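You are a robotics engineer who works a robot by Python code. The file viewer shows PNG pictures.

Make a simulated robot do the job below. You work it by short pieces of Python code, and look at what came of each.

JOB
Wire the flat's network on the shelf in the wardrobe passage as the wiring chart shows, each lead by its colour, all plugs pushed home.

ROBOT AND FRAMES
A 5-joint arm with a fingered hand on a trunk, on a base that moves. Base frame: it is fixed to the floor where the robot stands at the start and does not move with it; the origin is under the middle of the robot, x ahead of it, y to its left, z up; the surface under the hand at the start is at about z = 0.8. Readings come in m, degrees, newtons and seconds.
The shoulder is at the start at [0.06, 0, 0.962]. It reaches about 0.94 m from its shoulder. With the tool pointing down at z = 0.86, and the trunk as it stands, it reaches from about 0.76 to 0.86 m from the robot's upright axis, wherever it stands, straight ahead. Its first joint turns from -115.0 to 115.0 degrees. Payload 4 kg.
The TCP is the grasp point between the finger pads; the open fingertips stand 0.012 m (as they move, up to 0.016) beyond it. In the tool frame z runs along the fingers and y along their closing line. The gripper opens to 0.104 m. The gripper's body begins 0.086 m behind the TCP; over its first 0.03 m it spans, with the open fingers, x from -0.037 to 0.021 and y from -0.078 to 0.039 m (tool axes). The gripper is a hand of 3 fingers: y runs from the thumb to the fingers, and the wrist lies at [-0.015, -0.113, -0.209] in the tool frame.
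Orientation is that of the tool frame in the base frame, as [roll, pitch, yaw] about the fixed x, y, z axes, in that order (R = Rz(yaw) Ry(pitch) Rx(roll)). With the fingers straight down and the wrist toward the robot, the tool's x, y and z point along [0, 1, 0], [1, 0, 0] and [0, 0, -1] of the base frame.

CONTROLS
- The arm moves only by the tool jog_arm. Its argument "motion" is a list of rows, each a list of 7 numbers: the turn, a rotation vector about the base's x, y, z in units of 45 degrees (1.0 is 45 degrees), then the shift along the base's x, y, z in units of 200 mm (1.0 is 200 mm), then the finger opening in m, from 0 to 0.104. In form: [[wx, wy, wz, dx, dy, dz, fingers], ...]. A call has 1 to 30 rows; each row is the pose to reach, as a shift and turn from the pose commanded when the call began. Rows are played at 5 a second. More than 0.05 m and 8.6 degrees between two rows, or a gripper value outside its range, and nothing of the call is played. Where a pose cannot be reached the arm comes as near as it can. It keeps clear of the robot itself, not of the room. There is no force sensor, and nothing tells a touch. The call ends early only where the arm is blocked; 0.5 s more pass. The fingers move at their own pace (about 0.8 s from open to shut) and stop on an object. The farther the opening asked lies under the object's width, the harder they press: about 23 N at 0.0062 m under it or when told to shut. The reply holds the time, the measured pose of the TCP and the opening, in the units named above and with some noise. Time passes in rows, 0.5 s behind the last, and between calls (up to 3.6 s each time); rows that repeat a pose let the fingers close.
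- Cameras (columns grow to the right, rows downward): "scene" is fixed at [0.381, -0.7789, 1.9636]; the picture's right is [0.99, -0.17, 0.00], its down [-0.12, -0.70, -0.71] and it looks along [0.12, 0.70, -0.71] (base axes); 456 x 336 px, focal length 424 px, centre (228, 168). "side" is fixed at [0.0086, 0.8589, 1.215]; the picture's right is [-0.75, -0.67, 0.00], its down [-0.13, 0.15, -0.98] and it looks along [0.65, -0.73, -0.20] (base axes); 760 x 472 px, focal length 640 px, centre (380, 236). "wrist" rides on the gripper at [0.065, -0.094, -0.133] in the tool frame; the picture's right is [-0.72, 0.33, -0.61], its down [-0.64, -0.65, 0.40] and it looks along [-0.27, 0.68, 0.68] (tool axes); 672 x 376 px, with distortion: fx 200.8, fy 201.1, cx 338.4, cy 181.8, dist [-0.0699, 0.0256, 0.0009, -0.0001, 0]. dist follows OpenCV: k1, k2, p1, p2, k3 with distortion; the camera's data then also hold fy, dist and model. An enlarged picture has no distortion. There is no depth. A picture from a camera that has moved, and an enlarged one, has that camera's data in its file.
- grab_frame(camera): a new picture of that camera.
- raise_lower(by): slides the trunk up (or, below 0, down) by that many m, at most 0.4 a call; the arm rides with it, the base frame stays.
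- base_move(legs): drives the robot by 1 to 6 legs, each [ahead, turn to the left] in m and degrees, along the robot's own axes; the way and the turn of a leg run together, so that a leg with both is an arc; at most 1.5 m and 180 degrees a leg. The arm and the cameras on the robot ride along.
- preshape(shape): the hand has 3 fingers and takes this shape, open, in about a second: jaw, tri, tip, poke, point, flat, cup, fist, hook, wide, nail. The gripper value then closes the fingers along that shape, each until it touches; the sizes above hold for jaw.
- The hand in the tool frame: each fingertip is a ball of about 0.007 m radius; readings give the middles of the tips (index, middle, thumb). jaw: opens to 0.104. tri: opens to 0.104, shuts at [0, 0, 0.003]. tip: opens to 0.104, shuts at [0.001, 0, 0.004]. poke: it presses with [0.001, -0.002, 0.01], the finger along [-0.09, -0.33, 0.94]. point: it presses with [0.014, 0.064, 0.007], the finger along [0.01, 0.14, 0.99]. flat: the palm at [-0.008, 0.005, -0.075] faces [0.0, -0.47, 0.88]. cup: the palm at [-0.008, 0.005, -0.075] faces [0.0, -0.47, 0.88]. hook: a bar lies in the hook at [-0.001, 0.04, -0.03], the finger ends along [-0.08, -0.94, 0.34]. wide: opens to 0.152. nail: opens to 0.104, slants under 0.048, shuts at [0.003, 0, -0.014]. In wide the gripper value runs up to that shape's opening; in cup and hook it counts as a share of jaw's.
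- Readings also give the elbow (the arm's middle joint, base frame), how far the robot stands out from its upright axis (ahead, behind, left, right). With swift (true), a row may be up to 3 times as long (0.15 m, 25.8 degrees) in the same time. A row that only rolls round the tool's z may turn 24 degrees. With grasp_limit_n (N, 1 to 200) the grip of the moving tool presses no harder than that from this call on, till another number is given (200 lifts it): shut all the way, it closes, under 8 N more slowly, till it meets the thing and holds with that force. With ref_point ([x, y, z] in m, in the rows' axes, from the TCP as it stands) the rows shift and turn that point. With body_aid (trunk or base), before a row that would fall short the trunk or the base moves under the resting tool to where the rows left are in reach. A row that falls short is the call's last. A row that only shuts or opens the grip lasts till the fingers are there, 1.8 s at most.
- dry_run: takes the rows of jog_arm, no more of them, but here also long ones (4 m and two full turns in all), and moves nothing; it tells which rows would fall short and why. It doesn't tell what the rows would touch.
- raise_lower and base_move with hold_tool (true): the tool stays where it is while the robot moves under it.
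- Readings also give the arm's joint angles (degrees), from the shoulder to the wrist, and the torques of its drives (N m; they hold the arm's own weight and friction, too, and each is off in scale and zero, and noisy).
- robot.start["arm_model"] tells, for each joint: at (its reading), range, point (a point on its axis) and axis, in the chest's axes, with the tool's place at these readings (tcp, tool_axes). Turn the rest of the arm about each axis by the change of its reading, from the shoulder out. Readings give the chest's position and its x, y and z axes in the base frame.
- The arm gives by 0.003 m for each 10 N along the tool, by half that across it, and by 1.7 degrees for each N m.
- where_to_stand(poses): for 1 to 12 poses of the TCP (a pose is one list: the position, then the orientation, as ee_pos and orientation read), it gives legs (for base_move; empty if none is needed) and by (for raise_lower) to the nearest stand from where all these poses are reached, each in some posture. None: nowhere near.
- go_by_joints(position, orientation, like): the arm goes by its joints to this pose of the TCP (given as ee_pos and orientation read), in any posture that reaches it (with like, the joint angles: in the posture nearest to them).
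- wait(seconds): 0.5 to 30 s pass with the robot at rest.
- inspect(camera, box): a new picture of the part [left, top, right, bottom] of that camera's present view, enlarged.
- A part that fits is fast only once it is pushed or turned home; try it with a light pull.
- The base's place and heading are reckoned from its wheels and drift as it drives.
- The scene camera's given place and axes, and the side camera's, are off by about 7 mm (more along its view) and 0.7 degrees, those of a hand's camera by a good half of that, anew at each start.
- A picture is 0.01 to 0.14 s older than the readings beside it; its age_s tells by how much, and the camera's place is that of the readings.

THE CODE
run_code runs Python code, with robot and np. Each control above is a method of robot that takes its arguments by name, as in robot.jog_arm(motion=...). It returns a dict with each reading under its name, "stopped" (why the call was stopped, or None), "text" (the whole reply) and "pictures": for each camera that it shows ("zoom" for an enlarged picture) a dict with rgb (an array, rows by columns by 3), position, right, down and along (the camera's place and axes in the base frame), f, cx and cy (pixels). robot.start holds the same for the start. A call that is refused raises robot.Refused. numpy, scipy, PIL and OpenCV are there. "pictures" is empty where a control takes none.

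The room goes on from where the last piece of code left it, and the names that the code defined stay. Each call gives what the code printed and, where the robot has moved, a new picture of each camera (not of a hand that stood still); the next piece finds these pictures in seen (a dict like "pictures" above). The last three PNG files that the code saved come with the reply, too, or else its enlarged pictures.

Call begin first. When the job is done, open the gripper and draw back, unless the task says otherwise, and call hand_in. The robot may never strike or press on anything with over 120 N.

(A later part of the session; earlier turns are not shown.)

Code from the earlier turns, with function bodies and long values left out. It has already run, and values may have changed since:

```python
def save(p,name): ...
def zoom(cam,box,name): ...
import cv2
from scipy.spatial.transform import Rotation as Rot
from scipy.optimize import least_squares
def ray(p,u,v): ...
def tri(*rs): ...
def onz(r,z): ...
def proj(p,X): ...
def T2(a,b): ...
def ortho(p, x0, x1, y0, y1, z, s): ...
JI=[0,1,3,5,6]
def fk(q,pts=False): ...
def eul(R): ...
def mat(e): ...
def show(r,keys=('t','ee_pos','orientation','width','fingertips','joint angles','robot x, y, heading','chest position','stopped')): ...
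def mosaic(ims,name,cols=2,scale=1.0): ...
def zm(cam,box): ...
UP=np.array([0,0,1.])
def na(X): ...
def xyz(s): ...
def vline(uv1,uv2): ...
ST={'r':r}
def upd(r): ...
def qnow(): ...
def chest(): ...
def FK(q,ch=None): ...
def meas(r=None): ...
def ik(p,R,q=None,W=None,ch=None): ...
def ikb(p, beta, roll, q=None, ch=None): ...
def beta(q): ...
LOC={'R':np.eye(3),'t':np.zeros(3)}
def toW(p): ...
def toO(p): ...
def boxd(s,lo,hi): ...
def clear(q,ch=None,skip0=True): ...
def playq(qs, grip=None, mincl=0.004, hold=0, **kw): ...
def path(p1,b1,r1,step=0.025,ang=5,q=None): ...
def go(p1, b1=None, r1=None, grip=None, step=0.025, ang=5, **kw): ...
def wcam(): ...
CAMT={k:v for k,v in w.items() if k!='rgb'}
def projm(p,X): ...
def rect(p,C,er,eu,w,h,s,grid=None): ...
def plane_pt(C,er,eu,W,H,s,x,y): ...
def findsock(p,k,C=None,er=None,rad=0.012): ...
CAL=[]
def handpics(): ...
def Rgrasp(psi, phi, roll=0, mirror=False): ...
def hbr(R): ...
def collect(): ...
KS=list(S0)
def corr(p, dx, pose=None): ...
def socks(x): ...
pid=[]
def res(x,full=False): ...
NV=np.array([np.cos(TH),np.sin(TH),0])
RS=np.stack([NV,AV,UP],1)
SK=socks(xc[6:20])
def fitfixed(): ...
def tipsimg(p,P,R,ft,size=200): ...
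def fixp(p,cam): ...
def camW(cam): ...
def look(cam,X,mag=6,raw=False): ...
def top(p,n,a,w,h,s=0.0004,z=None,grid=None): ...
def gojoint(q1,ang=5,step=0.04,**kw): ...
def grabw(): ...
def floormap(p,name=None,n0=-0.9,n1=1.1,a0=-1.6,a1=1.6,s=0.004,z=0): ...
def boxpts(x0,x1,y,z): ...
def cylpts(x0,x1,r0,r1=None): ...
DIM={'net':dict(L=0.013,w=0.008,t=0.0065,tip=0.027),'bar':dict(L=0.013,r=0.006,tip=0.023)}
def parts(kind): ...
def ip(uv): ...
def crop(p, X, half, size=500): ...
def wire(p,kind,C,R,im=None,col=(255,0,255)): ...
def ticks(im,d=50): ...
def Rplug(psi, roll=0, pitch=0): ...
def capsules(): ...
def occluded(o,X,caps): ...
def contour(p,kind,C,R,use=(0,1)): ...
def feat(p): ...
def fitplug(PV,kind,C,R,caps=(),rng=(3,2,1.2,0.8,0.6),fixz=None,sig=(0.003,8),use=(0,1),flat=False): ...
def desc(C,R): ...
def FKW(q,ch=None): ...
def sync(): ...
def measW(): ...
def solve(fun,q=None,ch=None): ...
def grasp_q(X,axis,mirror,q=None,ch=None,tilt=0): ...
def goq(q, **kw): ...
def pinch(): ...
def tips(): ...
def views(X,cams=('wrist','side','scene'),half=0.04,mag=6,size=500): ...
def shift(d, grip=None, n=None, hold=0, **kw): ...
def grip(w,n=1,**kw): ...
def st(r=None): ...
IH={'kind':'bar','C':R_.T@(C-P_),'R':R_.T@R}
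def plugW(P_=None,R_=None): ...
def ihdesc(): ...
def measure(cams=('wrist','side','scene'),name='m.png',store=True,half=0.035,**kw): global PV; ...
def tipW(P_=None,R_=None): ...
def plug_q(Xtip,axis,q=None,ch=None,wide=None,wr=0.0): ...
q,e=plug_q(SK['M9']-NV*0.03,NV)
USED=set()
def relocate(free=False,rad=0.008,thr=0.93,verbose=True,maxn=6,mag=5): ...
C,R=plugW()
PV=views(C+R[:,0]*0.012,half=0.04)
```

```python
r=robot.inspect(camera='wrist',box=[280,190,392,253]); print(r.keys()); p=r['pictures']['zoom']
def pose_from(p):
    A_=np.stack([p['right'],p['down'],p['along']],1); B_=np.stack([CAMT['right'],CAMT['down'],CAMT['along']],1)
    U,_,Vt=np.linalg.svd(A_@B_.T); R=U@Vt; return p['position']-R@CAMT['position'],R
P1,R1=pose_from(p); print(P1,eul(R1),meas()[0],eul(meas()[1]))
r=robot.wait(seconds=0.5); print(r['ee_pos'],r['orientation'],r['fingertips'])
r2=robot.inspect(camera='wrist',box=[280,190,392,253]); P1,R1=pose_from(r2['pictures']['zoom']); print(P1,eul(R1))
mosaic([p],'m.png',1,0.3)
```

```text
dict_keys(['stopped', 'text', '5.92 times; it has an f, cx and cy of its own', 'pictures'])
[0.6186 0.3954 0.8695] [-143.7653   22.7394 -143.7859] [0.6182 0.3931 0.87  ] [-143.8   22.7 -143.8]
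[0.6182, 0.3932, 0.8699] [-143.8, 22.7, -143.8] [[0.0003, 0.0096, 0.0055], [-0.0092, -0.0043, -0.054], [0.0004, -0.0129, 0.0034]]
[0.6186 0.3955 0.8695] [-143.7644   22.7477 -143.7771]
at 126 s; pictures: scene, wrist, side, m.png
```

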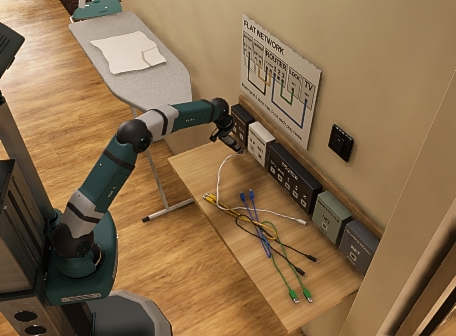

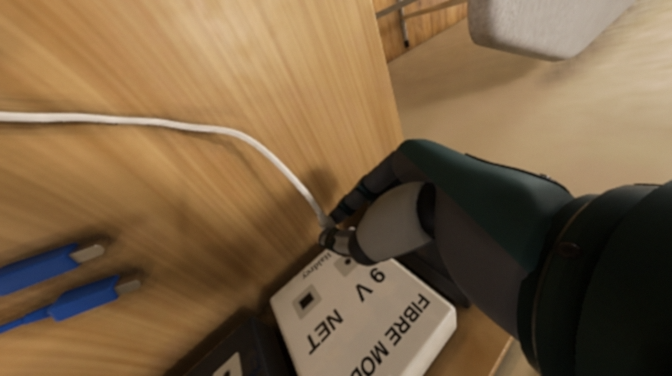

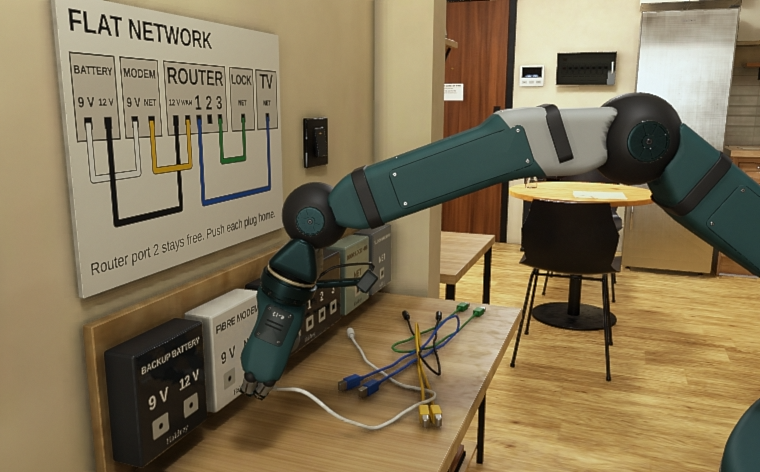

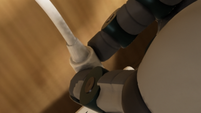

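```python
seenp={}; 
for (k,p,uv,m,q),i in zip(CAL,pid): seenp[i]=(p,m)
T=np.array([m[1].T@(p['position']-m[0]) for p,m in seenp.values()]); print(T.mean(0),T.std(0))
Rm=Rot.from_matrix([m[1].T@np.stack([p['right'],p['down'],p['along']],1) for p,m in seenp.values()]); print(np.degrees((Rm*Rm.mean().inv()).as_rotvec()).std(0))
CAMT['position']=T.mean(0)
for k,v in zip(('right','down','along'),Rm.mean().as_matrix().T): CAMT[k]=v
def upd(r):
    ST['r']=r; ST['pose']=pose_from(r['pictures']['wrist']) if 'wrist' in r['pictures'] else None; return r
def meas(r=None):
    if ST.get('pose') is None: ST['pose']=pose_from(robot.grab_frame(camera='wrist')['pictures']['wrist'])
    return ST['pose']
def zm(cam,box):
    p=robot.inspect(camera=cam,box=[int(round(b)) for b in box])['pictures']['zoom']
    if cam=='wrist': ST['pose']=pose_from(p)
    return p
ST['pose']=None; LOC['R']=np.eye(3); LOC['t']=np.zeros(3); sync()
r=shift(-NV*0.02+UP*0.0); print(r['pictures'].keys()); st()
relocate(thr=0.85); measure(half=0.04);
```

```text
[ 0.0651 -0.0948 -0.1323] [0.0009 0.0008 0.0008]
[0.0563 0.0748 0.0755]
dict_keys([])
pinch [0.7002 0.1442 0.8648] w 0.004 tips [[0.3, 9.6, 5.5], [0.4, -12.9, 3.4]] tq [ -0.34 -13.31  -9.05  -0.31   0.02] 
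reloc ['MN'] d(n,a,z) mm [0.6 1.5 0.2] rot [-0.   -0.    0.01] res mm 0.01
n,a,z [0.7037 0.1416 0.8649] psi 0.5 pitch 4.3 roll -25.3 | in hand: C [-1.5 -3.5  7.9] phi 30.6 skew 2.8
at 127 s; pictures: scene, wrist, side, m.png
```

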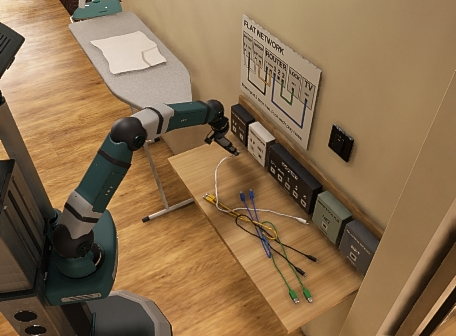

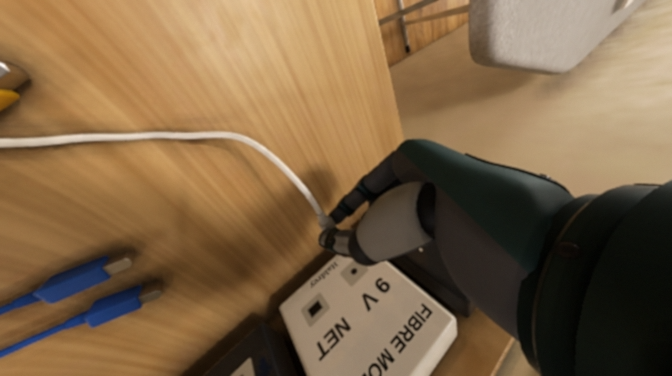

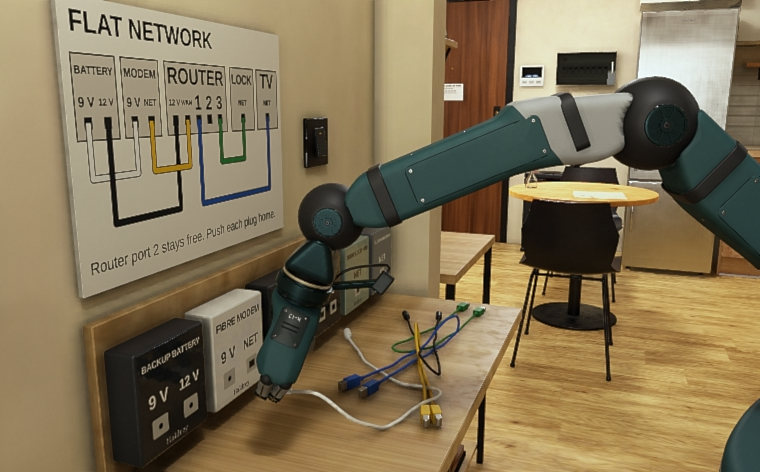

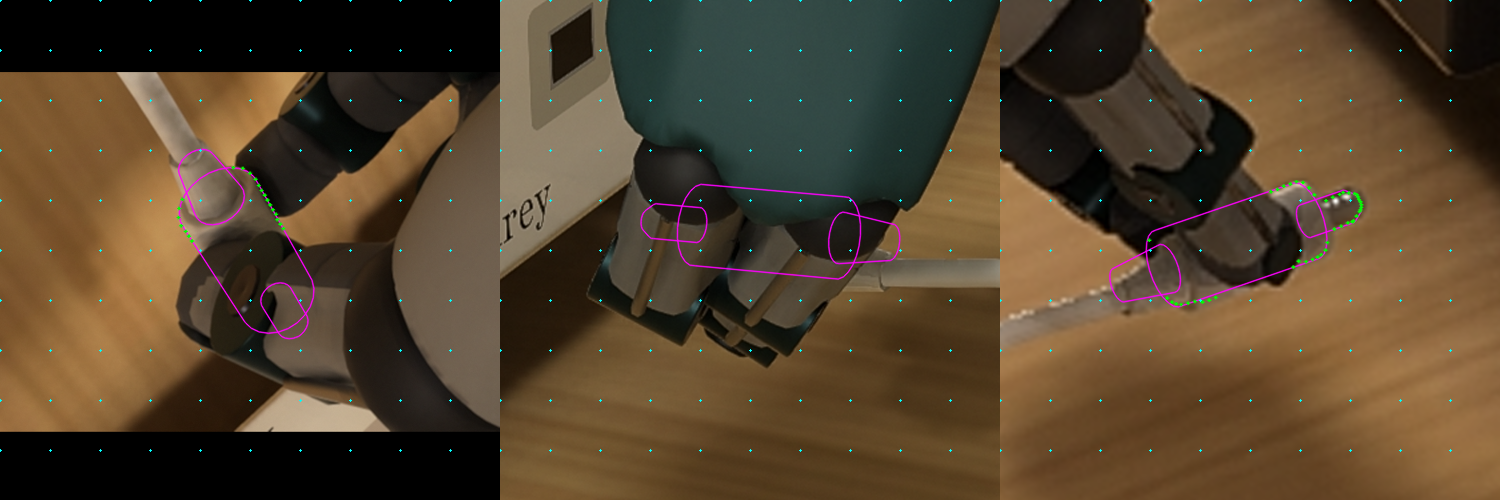

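```python
def parts(kind):
    d=DIM[kind]
    if kind=='net': return [boxpts(-d['L'],d['L'],d['w'],d['t']),boxpts(d['L'],d['tip']-0.0015,0.0058,0.004),cylpts(-0.023,-d['L'],0.003,0.0045)]
    return [cylpts(-d['L'],d['L'],d['r']),np.r_[cylpts(d['L'],d['tip']-0.002,0.00275),cylpts(d['tip']-0.0005,d['tip'],0.0017,0.0005)],cylpts(-0.0228,-d['L'],0.003,0.0045)]
def ptsfit(PV,pts,C,R):
    def f(x):
        Cn=C+x[:3]; Rn=R@Rot.from_rotvec(x[3:]).as_matrix(); o=[]
        for i,m,uv in pts:
            m=np.array([m,0,0]) if np.isscalar(m) else np.array(m); oo,d=ray(PV[i],*uv); o+=list(np.cross(Cn+Rn@m-oo,d)/0.0004)
        return np.r_[o,x[:3]/0.01,x[3:]/0.3]
    s=least_squares(f,np.zeros(6),x_scale=[.001]*3+[.05]*3); print('pts res mm',np.round(np.linalg.norm(s.fun[:-6].reshape(-1,3),axis=1)*0.4,2))
    return C+s.x[:3],R@Rot.from_rotvec(s.x[3:]).as_matrix()
def setIH(C,R):
    P_,R_=measW(); IH['C']=R_.T@(C-P_); IH['R']=R_.T@R; print(desc(C,R),'|',ihdesc())
C,R=ptsfit(PV,[(0,-0.0228,(188,166)),(1,-0.0228,(384,272)),(2,-0.0228,(124,299)),(2,0.0205,(349,204))],*plugW()); print(desc(C,R))
C,R,ims=fitplug(PV,'bar',C,R,capsules(),rng=(1,0.8,0.6),sig=(0.0007,2),use=(0,1,2)); setIH(C,R); mosaic(ims,'m.png',3)
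```

```text
pts res mm [1.08 0.84 0.6  0.01]
n,a,z [0.7062 0.1431 0.8615] psi 3.9 pitch 1.8 roll -25.2
n,a,z [0.7059 0.1427 0.8621] psi 1.9 pitch -1.1 roll -24.6 | in hand: C [-2.7 -1.1 10.5] phi 25.3 skew 0.9
at 127 s; pictures: m.png
```

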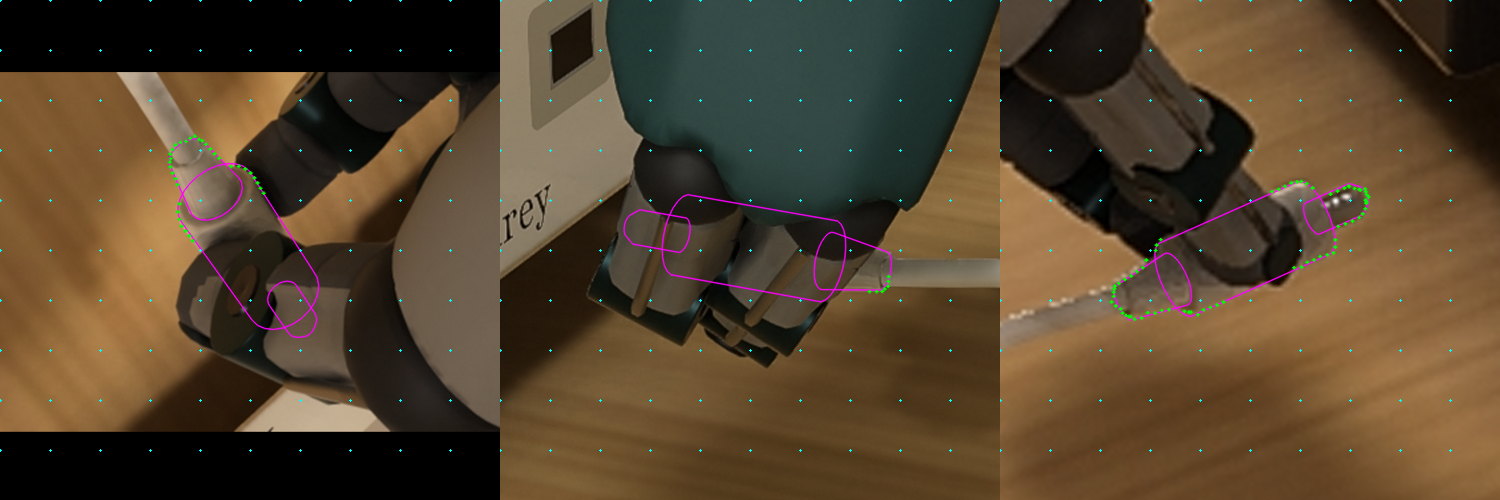

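```python
def moveplug(Xtip,axis=None,step=0.01,ang=4,**kw):
    axis=NV if axis is None else axis
    sync(); q,e=plug_q(Xtip,axis)
    if np.linalg.norm(e[:3])>0.5: raise Exception('ik %s'%e)
    r=goq(q,step=step,ang=ang,**kw); sync(); return r
def rel(k):
    C,R=plugW(); e=Rot.from_matrix(RS.T@R).as_euler('xyz',degrees=True)
    print('tip-socket mm',np.round(na(tipW()-SK[k])*1000,1),'psi %.1f pitch %.1f roll %.1f'%(e[2],e[1],e[0]),'w',ST['r']['width'],'tq',np.array(ST['r']['joint torques'])[JI],'tips',np.round(np.array(ST['r']['fingertips'])[[0,2]]*1000,1).tolist())
def sockview(k,cams=('wrist','side','scene'),half=0.035,name='m.png'):
    global PV
    C,R=plugW(); PV=views((SK[k]+C)/2,cams,half); ims=[]
    for p in PV:
        im=wire(p,IH['kind'],C,R); cv2.drawMarker(im,tuple(int(v) for v in proj(p,SK[k])),(0,255,0),cv2.MARKER_CROSS,12,1); ims.append(ticks(im))
    mosaic(ims,name,3)
moveplug(SK['M9']-NV*0.015); relocate(thr=0.85); rel('M9')
moveplug(SK['M9']-NV*0.003); relocate(thr=0.85); rel('M9'); sockview('M9')
```

```text
reloc ['MN'] d(n,a,z) mm [ 1.1 -0.   0.3] rot [-0. -0.  0.] res mm 0.01
tip-socket mm [-14.    0.1  -2. ] psi -0.2 pitch -0.2 roll -24.6 w 0.004 tq [ -0.29 -15.12  -8.89  -0.52  -0.03] tips [[0.3, 9.6, 5.5], [0.4, -12.9, 3.4]]
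reloc ['MN'] d(n,a,z) mm [-1.2 -0.5 -1. ] rot [ 0.01  0.01 -0.01] res mm 0.01
tip-socket mm [-4.   0.3  2. ] psi -0.1 pitch 0.1 roll -24.7 w 0.004 tq [ -0.82 -15.17  -9.21  -0.36   0.  ] tips [[0.3, 9.6, 5.5], [0.4, -12.9, 3.4]]
at 129 s; pictures: scene, wrist, side, m.png
```

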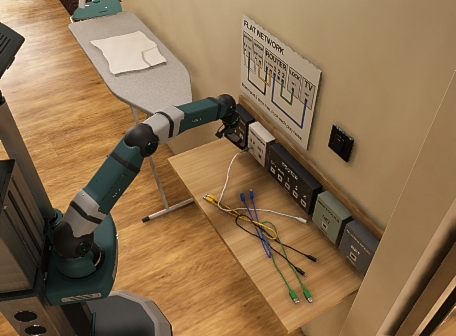

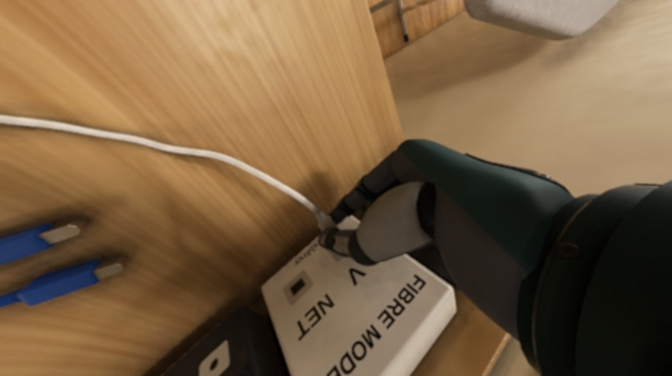

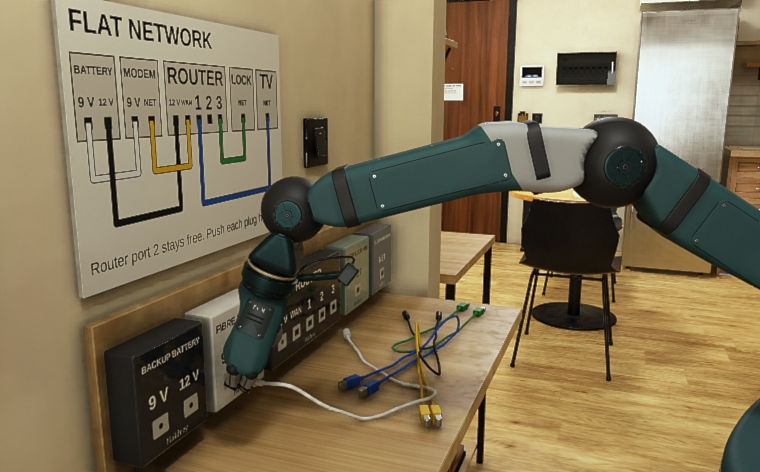

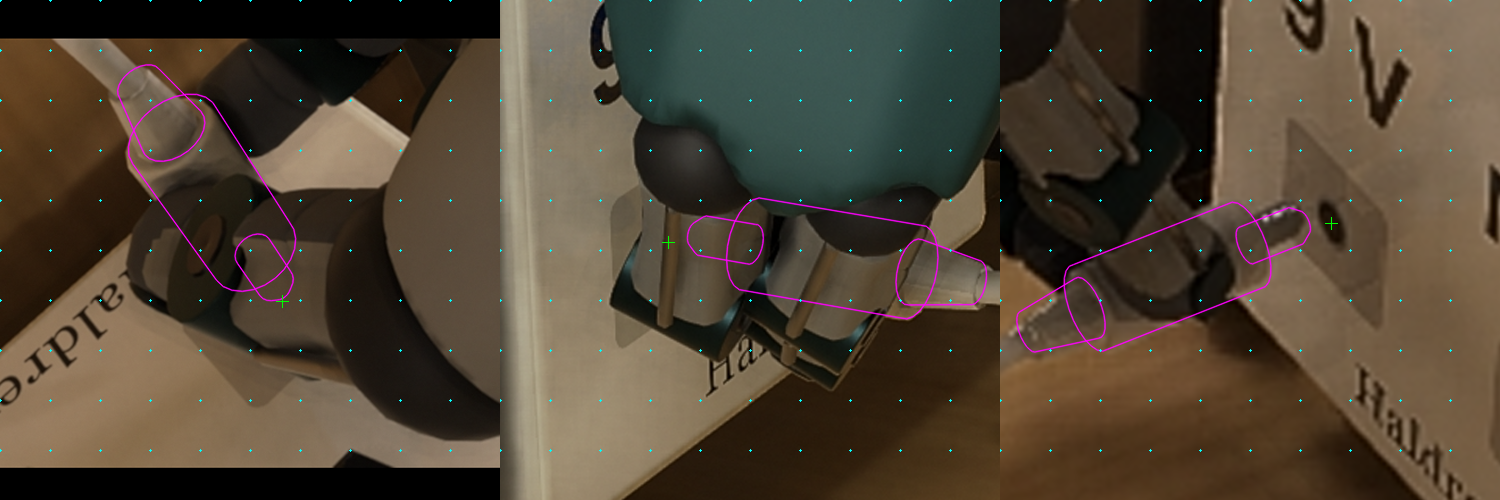

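```python
def refit(k=None,cams=('wrist','side','scene'),name='m.png',half=0.035,sig=(0.001,2.5),rng=(1.5,1,0.8,0.6),store=True):
    global PV
    C,R=plugW(); PV=views(C+R[:,0]*0.006,cams,half); C,R=plugW()
    C,R,ims=fitplug(PV,IH['kind'],C,R,capsules(),rng=rng,sig=sig,use=(0,1,2))
    if store: setIH(C,R)
    if k:
        for p,im in zip(PV,ims): cv2.drawMarker(im,tuple(int(v) for v in proj(p,SK[k])),(255,0,0),cv2.MARKER_CROSS,12,1)
        rel(k)
    mosaic(ims,name,3)
refit('M9')
d=SK['M9']-NV*0.002-tipW(); print('cmd',na(d)*1000); shift(d,hold=1); relocate(thr=0.85); refit('M9')
```

```text
n,a,z [0.747  0.1403 0.866 ] psi 2.2 pitch -2.9 roll -24.1 | in hand: C [-2.2 -1.3 10.1] phi 21.5 skew 1.2
tip-socket mm [-4.7  1.1  3.4] psi 2.2 pitch -2.9 roll -24.1 w 0.004 tq [ -0.82 -15.17  -9.21  -0.36   0.  ] tips [[0.3, 9.6, 5.5], [0.4, -12.9, 3.4]]
cmd [ 2.7402 -1.103  -3.4148]
reloc ['MN'] d(n,a,z) mm [ 0.8 -1.1  0.9] rot [-0.01 -0.01  0.  ] res mm 0.01
n,a,z [0.7493 0.1384 0.8636] psi -0.2 pitch -4.8 roll -23.1 | in hand: C [-1.9 -2.4  9.3] phi 21.3 skew -1.9
tip-socket mm [-2.5 -1.7  1.7] psi -0.2 pitch -4.8 roll -23.1 w 0.008 tq [ -0.01 -15.59  -8.79  -0.5   -0.05] tips [[0.3, 8.6, 4.1], [1.4, -13.2, 1.4]]
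at 130 s; pictures: scene, wrist, side, m.png
```

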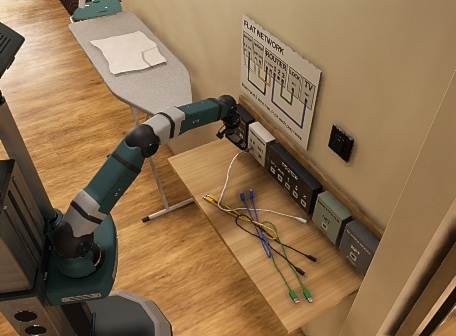

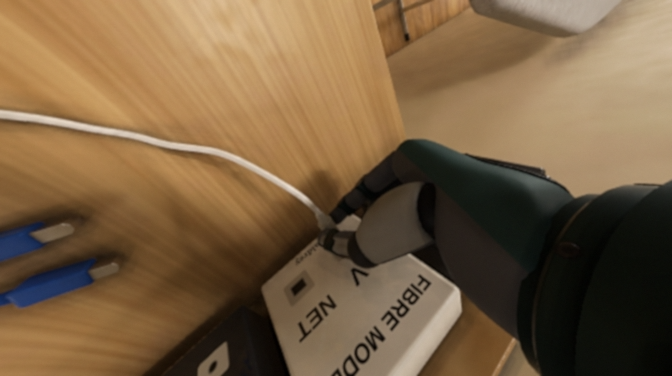

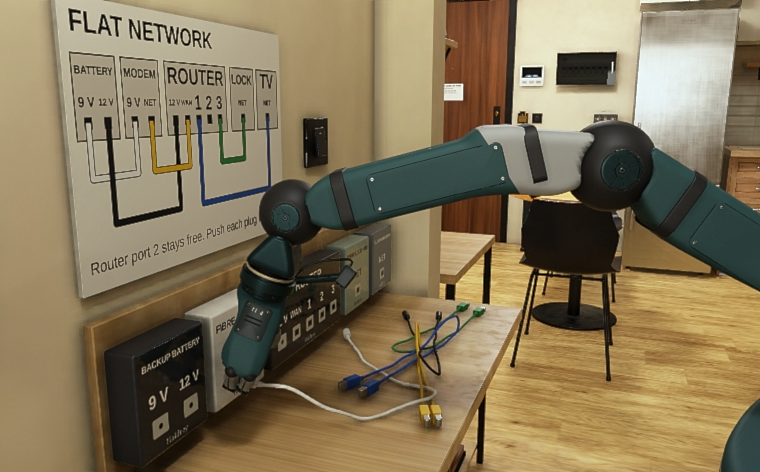

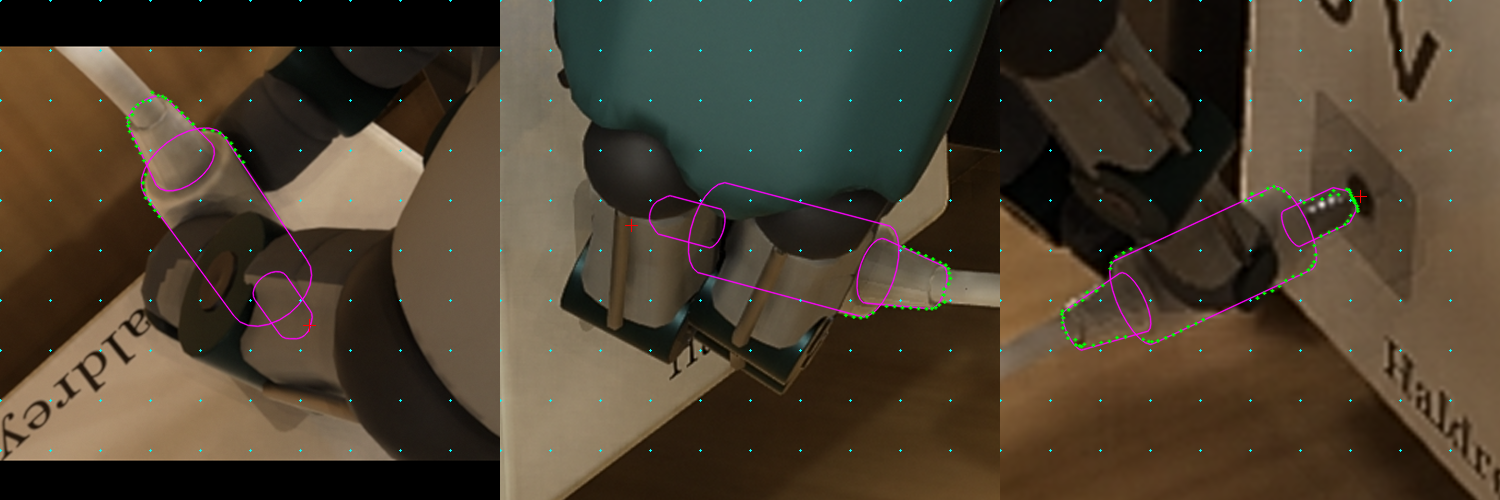

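```python
def pushlog(k,ds,cams=('scene',),half=0.03):
    ims=[]
    for d in ds:
        shift(xyz(np.array(d)/1000),hold=0); rel(k)
        C,R=plugW()
        for p in views(SK[k]-NV*0.012,cams,half,size=400): ims.append(wire(p,IH['kind'],C,R))
    mosaic(ims,'m.png',4 if len(cams)<3 else 3)
pushlog('M9',[(3,1,-1),(3,0,0),(3,0,0)])
```

```text
tip-socket mm [ 1.1 -0.3  0.9] psi -0.1 pitch -4.9 roll -23.2 w 0.0085 tq [ -0.33 -16.15  -9.02  -0.49  -0.03] tips [[0.3, 8.6, 4.1], [1.4, -13.2, 1.4]]
tip-socket mm [ 3.4 -0.7  1.6] psi -0.2 pitch -4.8 roll -23.3 w 0.0084 tq [  0.36 -15.54  -9.56  -0.68  -0.08] tips [[0.3, 8.6, 4.1], [1.4, -13.2, 1.4]]
tip-socket mm [ 6.7 -2.1  1.1] psi -0.2 pitch -4.8 roll -23.3 w 0.0062 tq [  0.5  -15.46 -10.6   -1.11  -0.17] tips [[0.9, 9.4, 4.9], [0.7, -11.9, 3.4]]
at 132 s; pictures: scene, wrist, side, m.png
```

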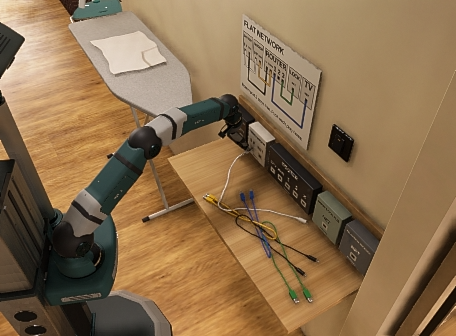

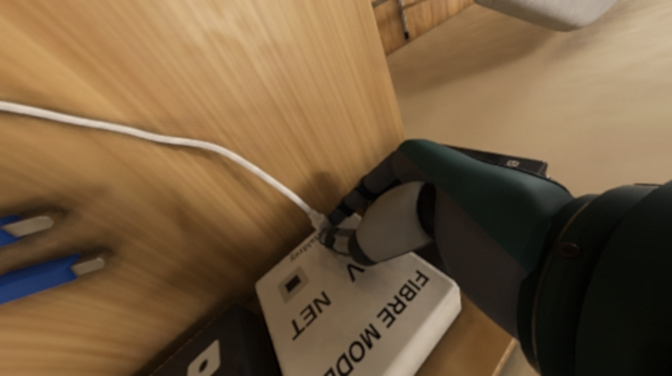

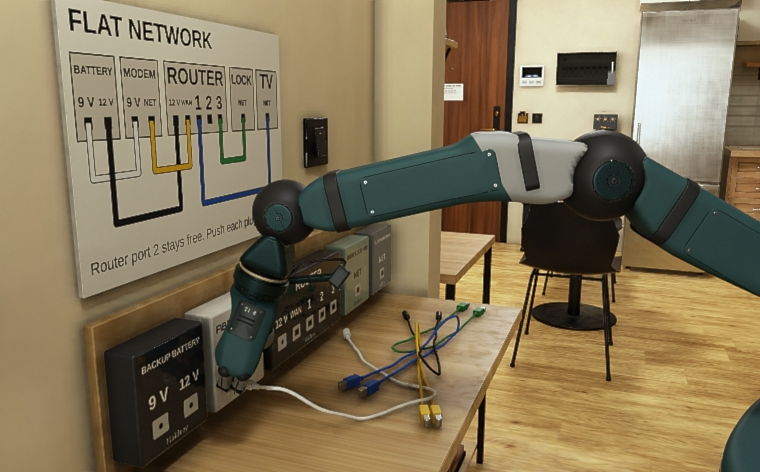

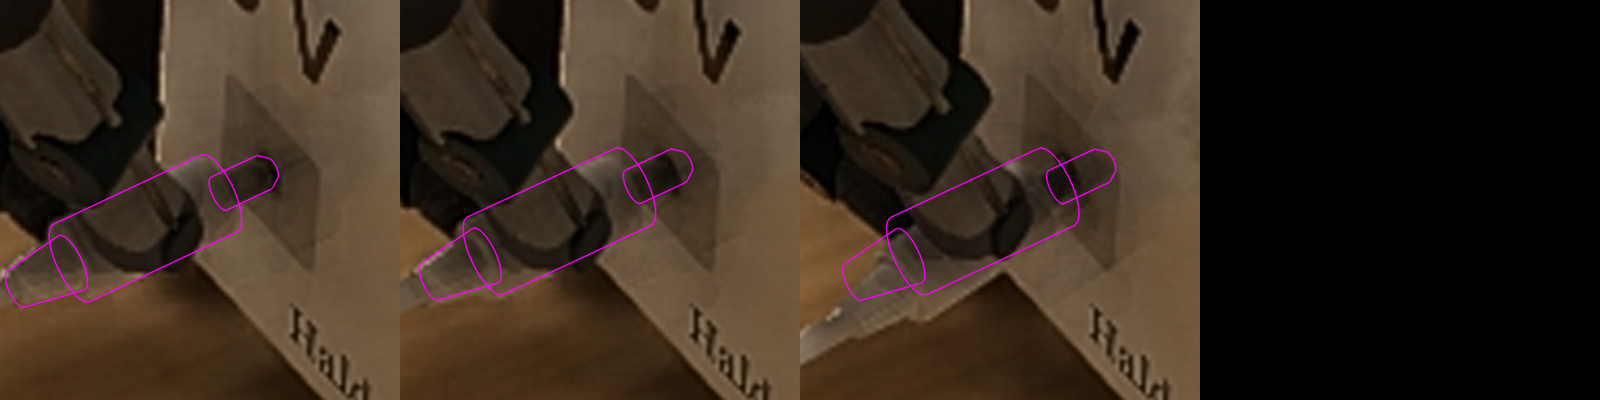

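```python
relocate(thr=0.85); refit('M9',sig=(0.002,10),rng=(3,2,1.5,1,0.8),half=0.03)
mosaic([np.clip(np.asarray(p['rgb']).astype(float)*1.7,0,255) for p in PV],'m2.png',3)
```

```text
reloc ['MN'] d(n,a,z) mm [-0.2  1.1 -0.6] rot [0.01 0.01 0.  ] res mm 0.0
n,a,z [0.7558 0.1374 0.8602] psi 6.5 pitch -11.2 roll -30.2 | in hand: C [ 2.  -2.6 10.8] phi 12.3 skew 0.1
tip-socket mm [ 3.5 -0.1  0.8] psi 6.5 pitch -11.2 roll -30.2 w 0.0062 tq [  0.5  -15.46 -10.6   -1.11  -0.17] tips [[0.9, 9.4, 4.9], [0.7, -11.9, 3.4]]
at 132 s; pictures: m.png, m2.png
```

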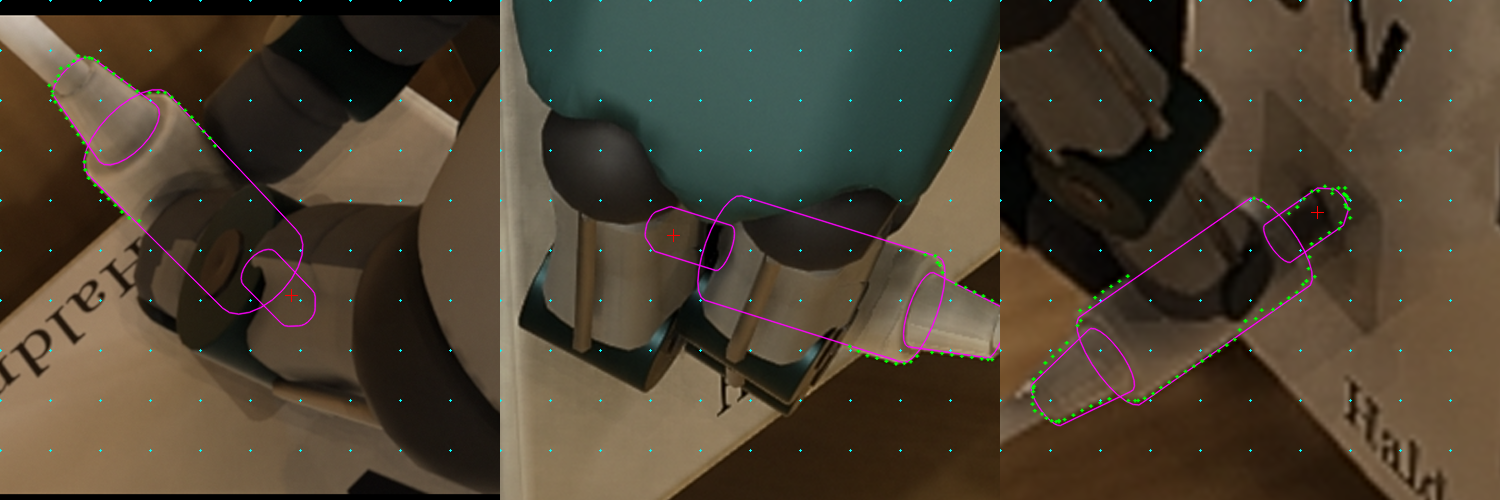

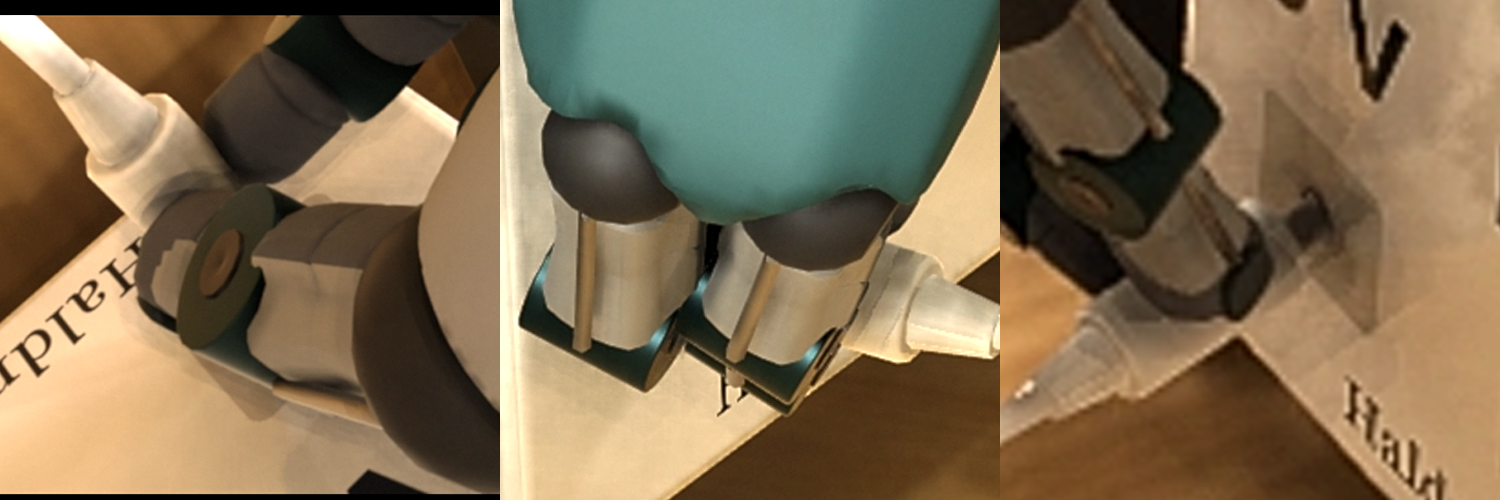

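```python
def bright(p,g=None):
    im=np.asarray(p['rgb']).astype(float); g=g or min(3,max(1,110/np.median(im.mean(2)))); o=dict(p); o['rgb']=np.clip(im*g,0,255).astype(np.uint8); return o
_views=views
def views(X,cams=('wrist','side','scene'),half=0.04,mag=6,size=500): return [crop(bright(look(c,X,mag)),X,half,size) for c in cams]
shift(xyz((0,0.0025,0.0035)),hold=1); rel('M9')
grip(0.0,grasp_limit_n=14); rel('M9')
relocate(thr=0.85); refit('M9',sig=(0.002,10),rng=(3,2,1.5,1,0.8),half=0.03)
```

```text
tip-socket mm [3.3 2.5 3.6] psi 6.5 pitch -11.2 roll -30.2 w 0.0008 tq [ -0.1  -15.52  -8.86  -0.4   -0.03] tips [[1.8, 4.2, 3.9], [-0.5, -8.9, 2.9]]
tip-socket mm [3.2 2.6 3.6] psi 6.5 pitch -11.2 roll -30.2 w 0.0 tq [  0.19 -15.11  -9.28  -0.4   -0.04] tips [[2.0, 2.6, 3.8], [0.4, -5.8, 3.2]]
reloc ['MN'] d(n,a,z) mm [ 0.3 -0.1  0.3] rot [-0. -0.  0.] res mm 0.0
n,a,z [0.753  0.1409 0.8608] psi 3.0 pitch -10.6 roll -32.2 | in hand: C [ 5.2 -0.4 11. ] phi 14.6 skew -2.4
tip-socket mm [0.8 2.  1.2] psi 3.0 pitch -10.6 roll -32.2 w 0.0 tq [  0.19 -15.11  -9.28  -0.4   -0.04] tips [[2.0, 2.6, 3.8], [0.4, -5.8, 3.2]]
at 133 s; pictures: scene, wrist, side, m.png
```

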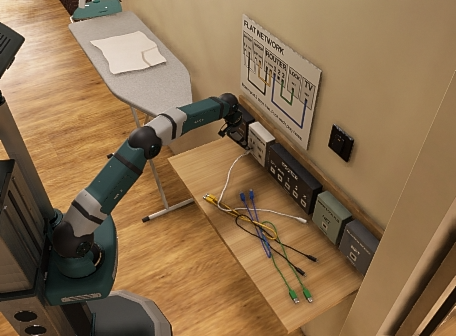

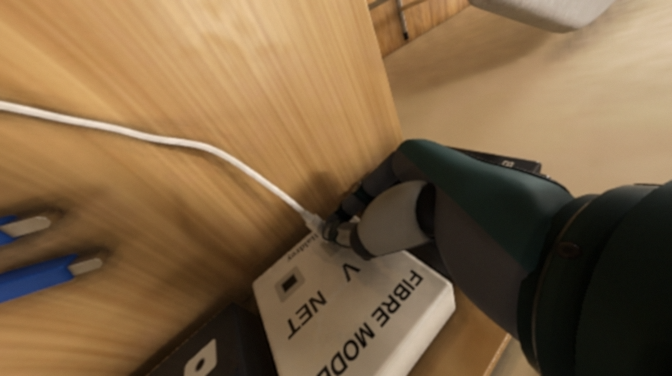

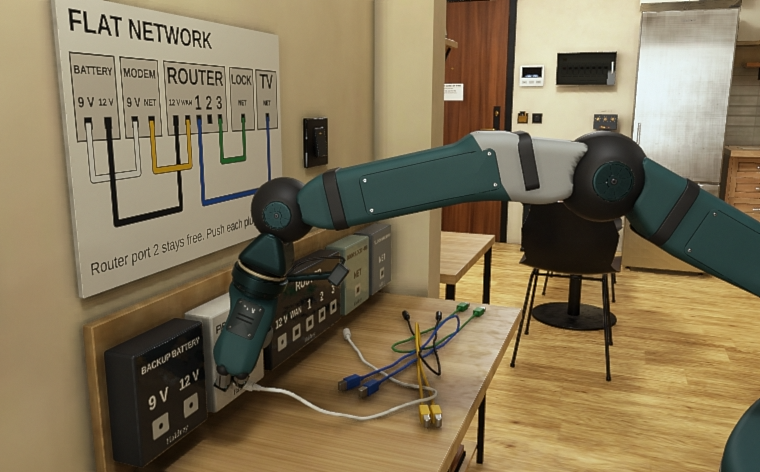

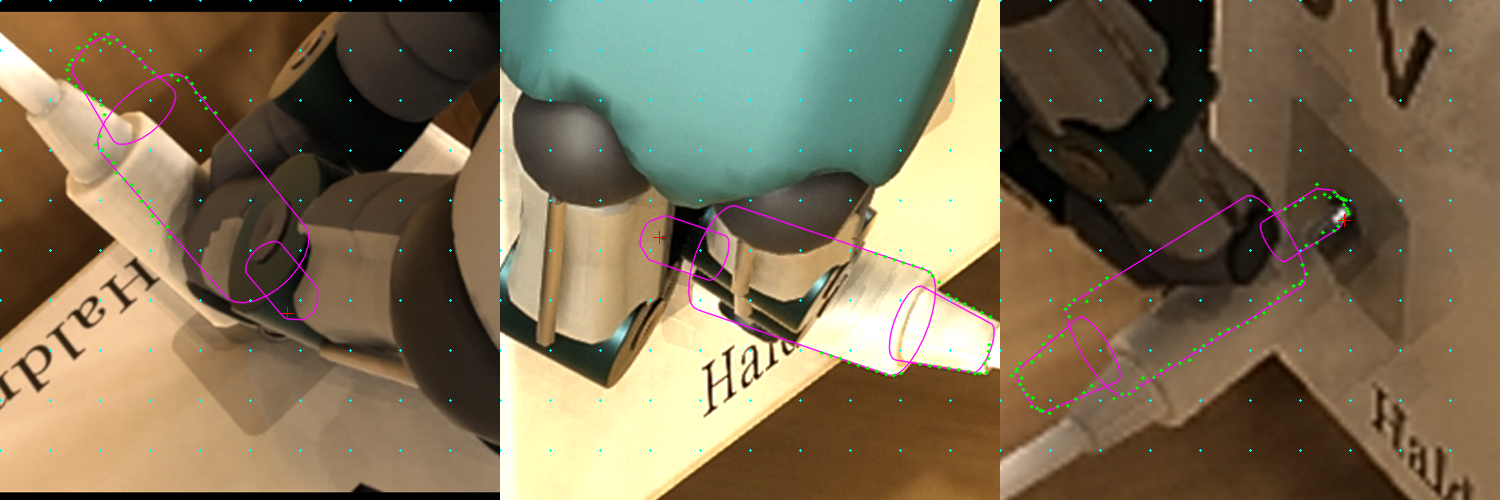

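```python
grip(0.028,4); upd(robot.wait(seconds=1)); st()
PV=views(SK['M9']-NV*0.015,half=0.05); mosaic([ticks(p['rgb']) for p in PV],'m.png',3)
```

```text
pinch [0.7549 0.1457 0.8673] w 0.03 tips [[0.6, 19.8, 4.7], [-0.3, -21.4, 2.3]] tq [ -0.37 -15.8   -9.02  -0.4   -0.04]
at 137 s; pictures: scene, wrist, side, m.png
```

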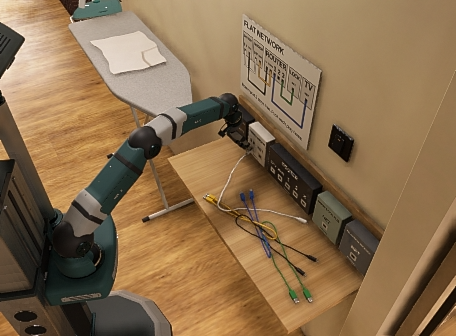

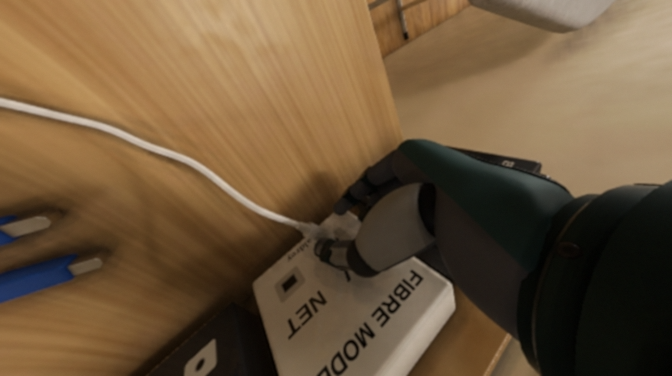

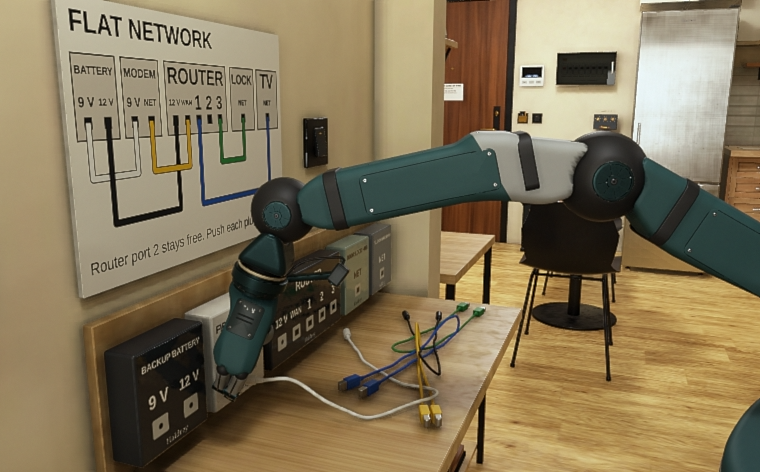

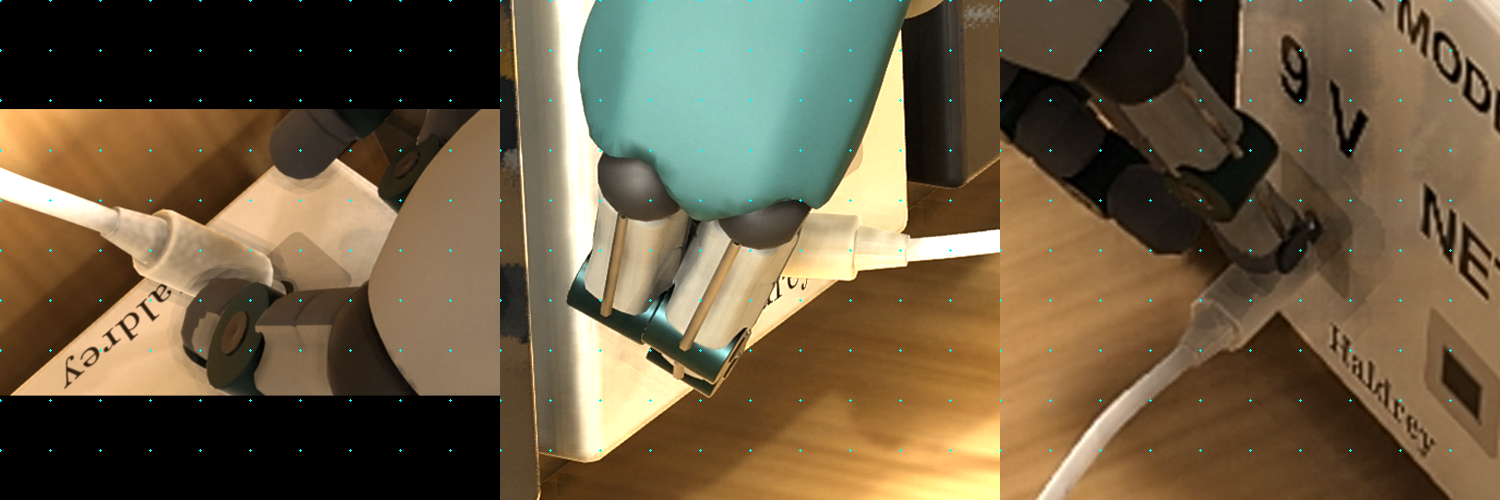

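```python
C,R=ptsfit(PV,[(0,-0.0228,(113,220)),(1,-0.0228,(407,248)),(2,-0.0228,(196,339)),(1,-0.013,(356,247)),(0,-0.013,(152,243)),(2,0.0205,(313,228))],SK['M9']+xyz((-0.018,-0.012,-0.003)),Rplug(35,0,-8)); print(desc(C,R))
C,R,ims=fitplug(PV,'bar',C,R,capsules(),rng=(1.2,0.8,0.6),sig=(0.001,3),use=(0,2)); print(desc(C,R),na(C+R[:,0]*0.023-SK['M9'])); mosaic(ims,'m.png',3); print(tips()); W2=(C,R)
```

```text
pts res mm [0.97 0.94 2.68 0.57 0.83 0.2 ]
n,a,z [0.7558 0.1319 0.8623] psi 22.9 pitch -1.5 roll 1.0
n,a,z [0.7553 0.1315 0.862 ] psi 22.5 pitch -3.8 roll -0.5 [ 0.0018  0.0002 -0.0002]
[[0.7548 0.162  0.8561]
 [0.7539 0.129  0.8808]]
at 137 s; pictures: m.png
```

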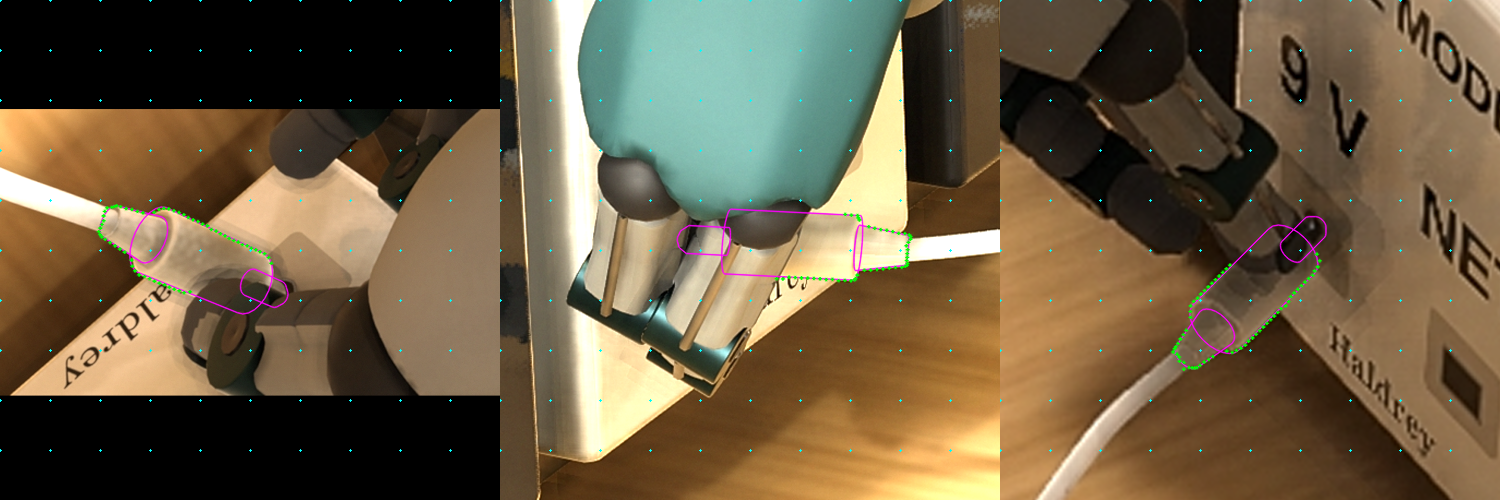

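```python
def ih_nom(kind,phi,mirror,back=0.003,deep=0.0045,onedge=False):
    f=np.radians(phi); a=np.array([np.cos(f)*(-1 if mirror else 1),0,np.sin(f)]); y=np.array([0,1.,0])
    Rr=np.stack([a,y,np.cross(a,y)],1) if not onedge else np.stack([a,np.cross(y,a),y],1)
    IH.update(kind=kind,C=np.array([0,0,deep])+a*back,R=Rr)
C,R=W2; ih_nom('bar',32,True,0.004,0.004); sync()
q,e=plug_q(C+R[:,0]*0.023,R[:,0]); print(q,beta(q),clear(q),qnow())
P_,R_=FKW(q); print(na(P_),RS.T@R_)
q1,e=plug_q(C+R[:,0]*0.023-R_[:,2]*0.016,R[:,0]); goq(q1,step=0.006,ang=3); sync()
q,e=plug_q(C+R[:,0]*0.023,R[:,0]); goq(q,step=0.005); sync(); relocate(thr=0.85); rel('M9')
PV=views(C); C,R,ims=fitplug(PV,'bar',C,R,capsules(),rng=(2,1.2,0.8),sig=(0.001,3),use=(0,2)); mosaic(ims,'m.png',3); setIH(C,R)
```

```text
[ -36.3957   41.7965   74.0581   34.9757 -118.4382] 60.824583072435175 (np.float64(0.0377), 'h3', 'dev') [-37.3  52.2  50.8  55.6 -87.6]
[0.7486 0.1313 0.864 ] [[-0.6148 -0.2243  0.7562]
 [-0.6624  0.6672 -0.3407]
 [-0.4281 -0.7103 -0.5587]]
reloc ['MN', 'R12', 'RW'] d(n,a,z) mm [-1.  -0.4  0.4] rot [ 0.01  0.   -0.04] res mm 0.03
tip-socket mm [ 1.  -2.   0.7] psi 22.5 pitch -3.8 roll -45.4 w 0.03 tq [ -0.02 -14.28  -8.66  -0.63  -0.05] tips [[0.6, 19.8, 4.7], [-0.3, -21.4, 2.3]]
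n,a,z [0.7553 0.1316 0.8624] psi 22.4 pitch -4.3 roll -2.0 | in hand: C [-5.2  1.8  6.2] phi 31.7 skew -0.4
at 140 s; pictures: scene, wrist, side, m.png
```

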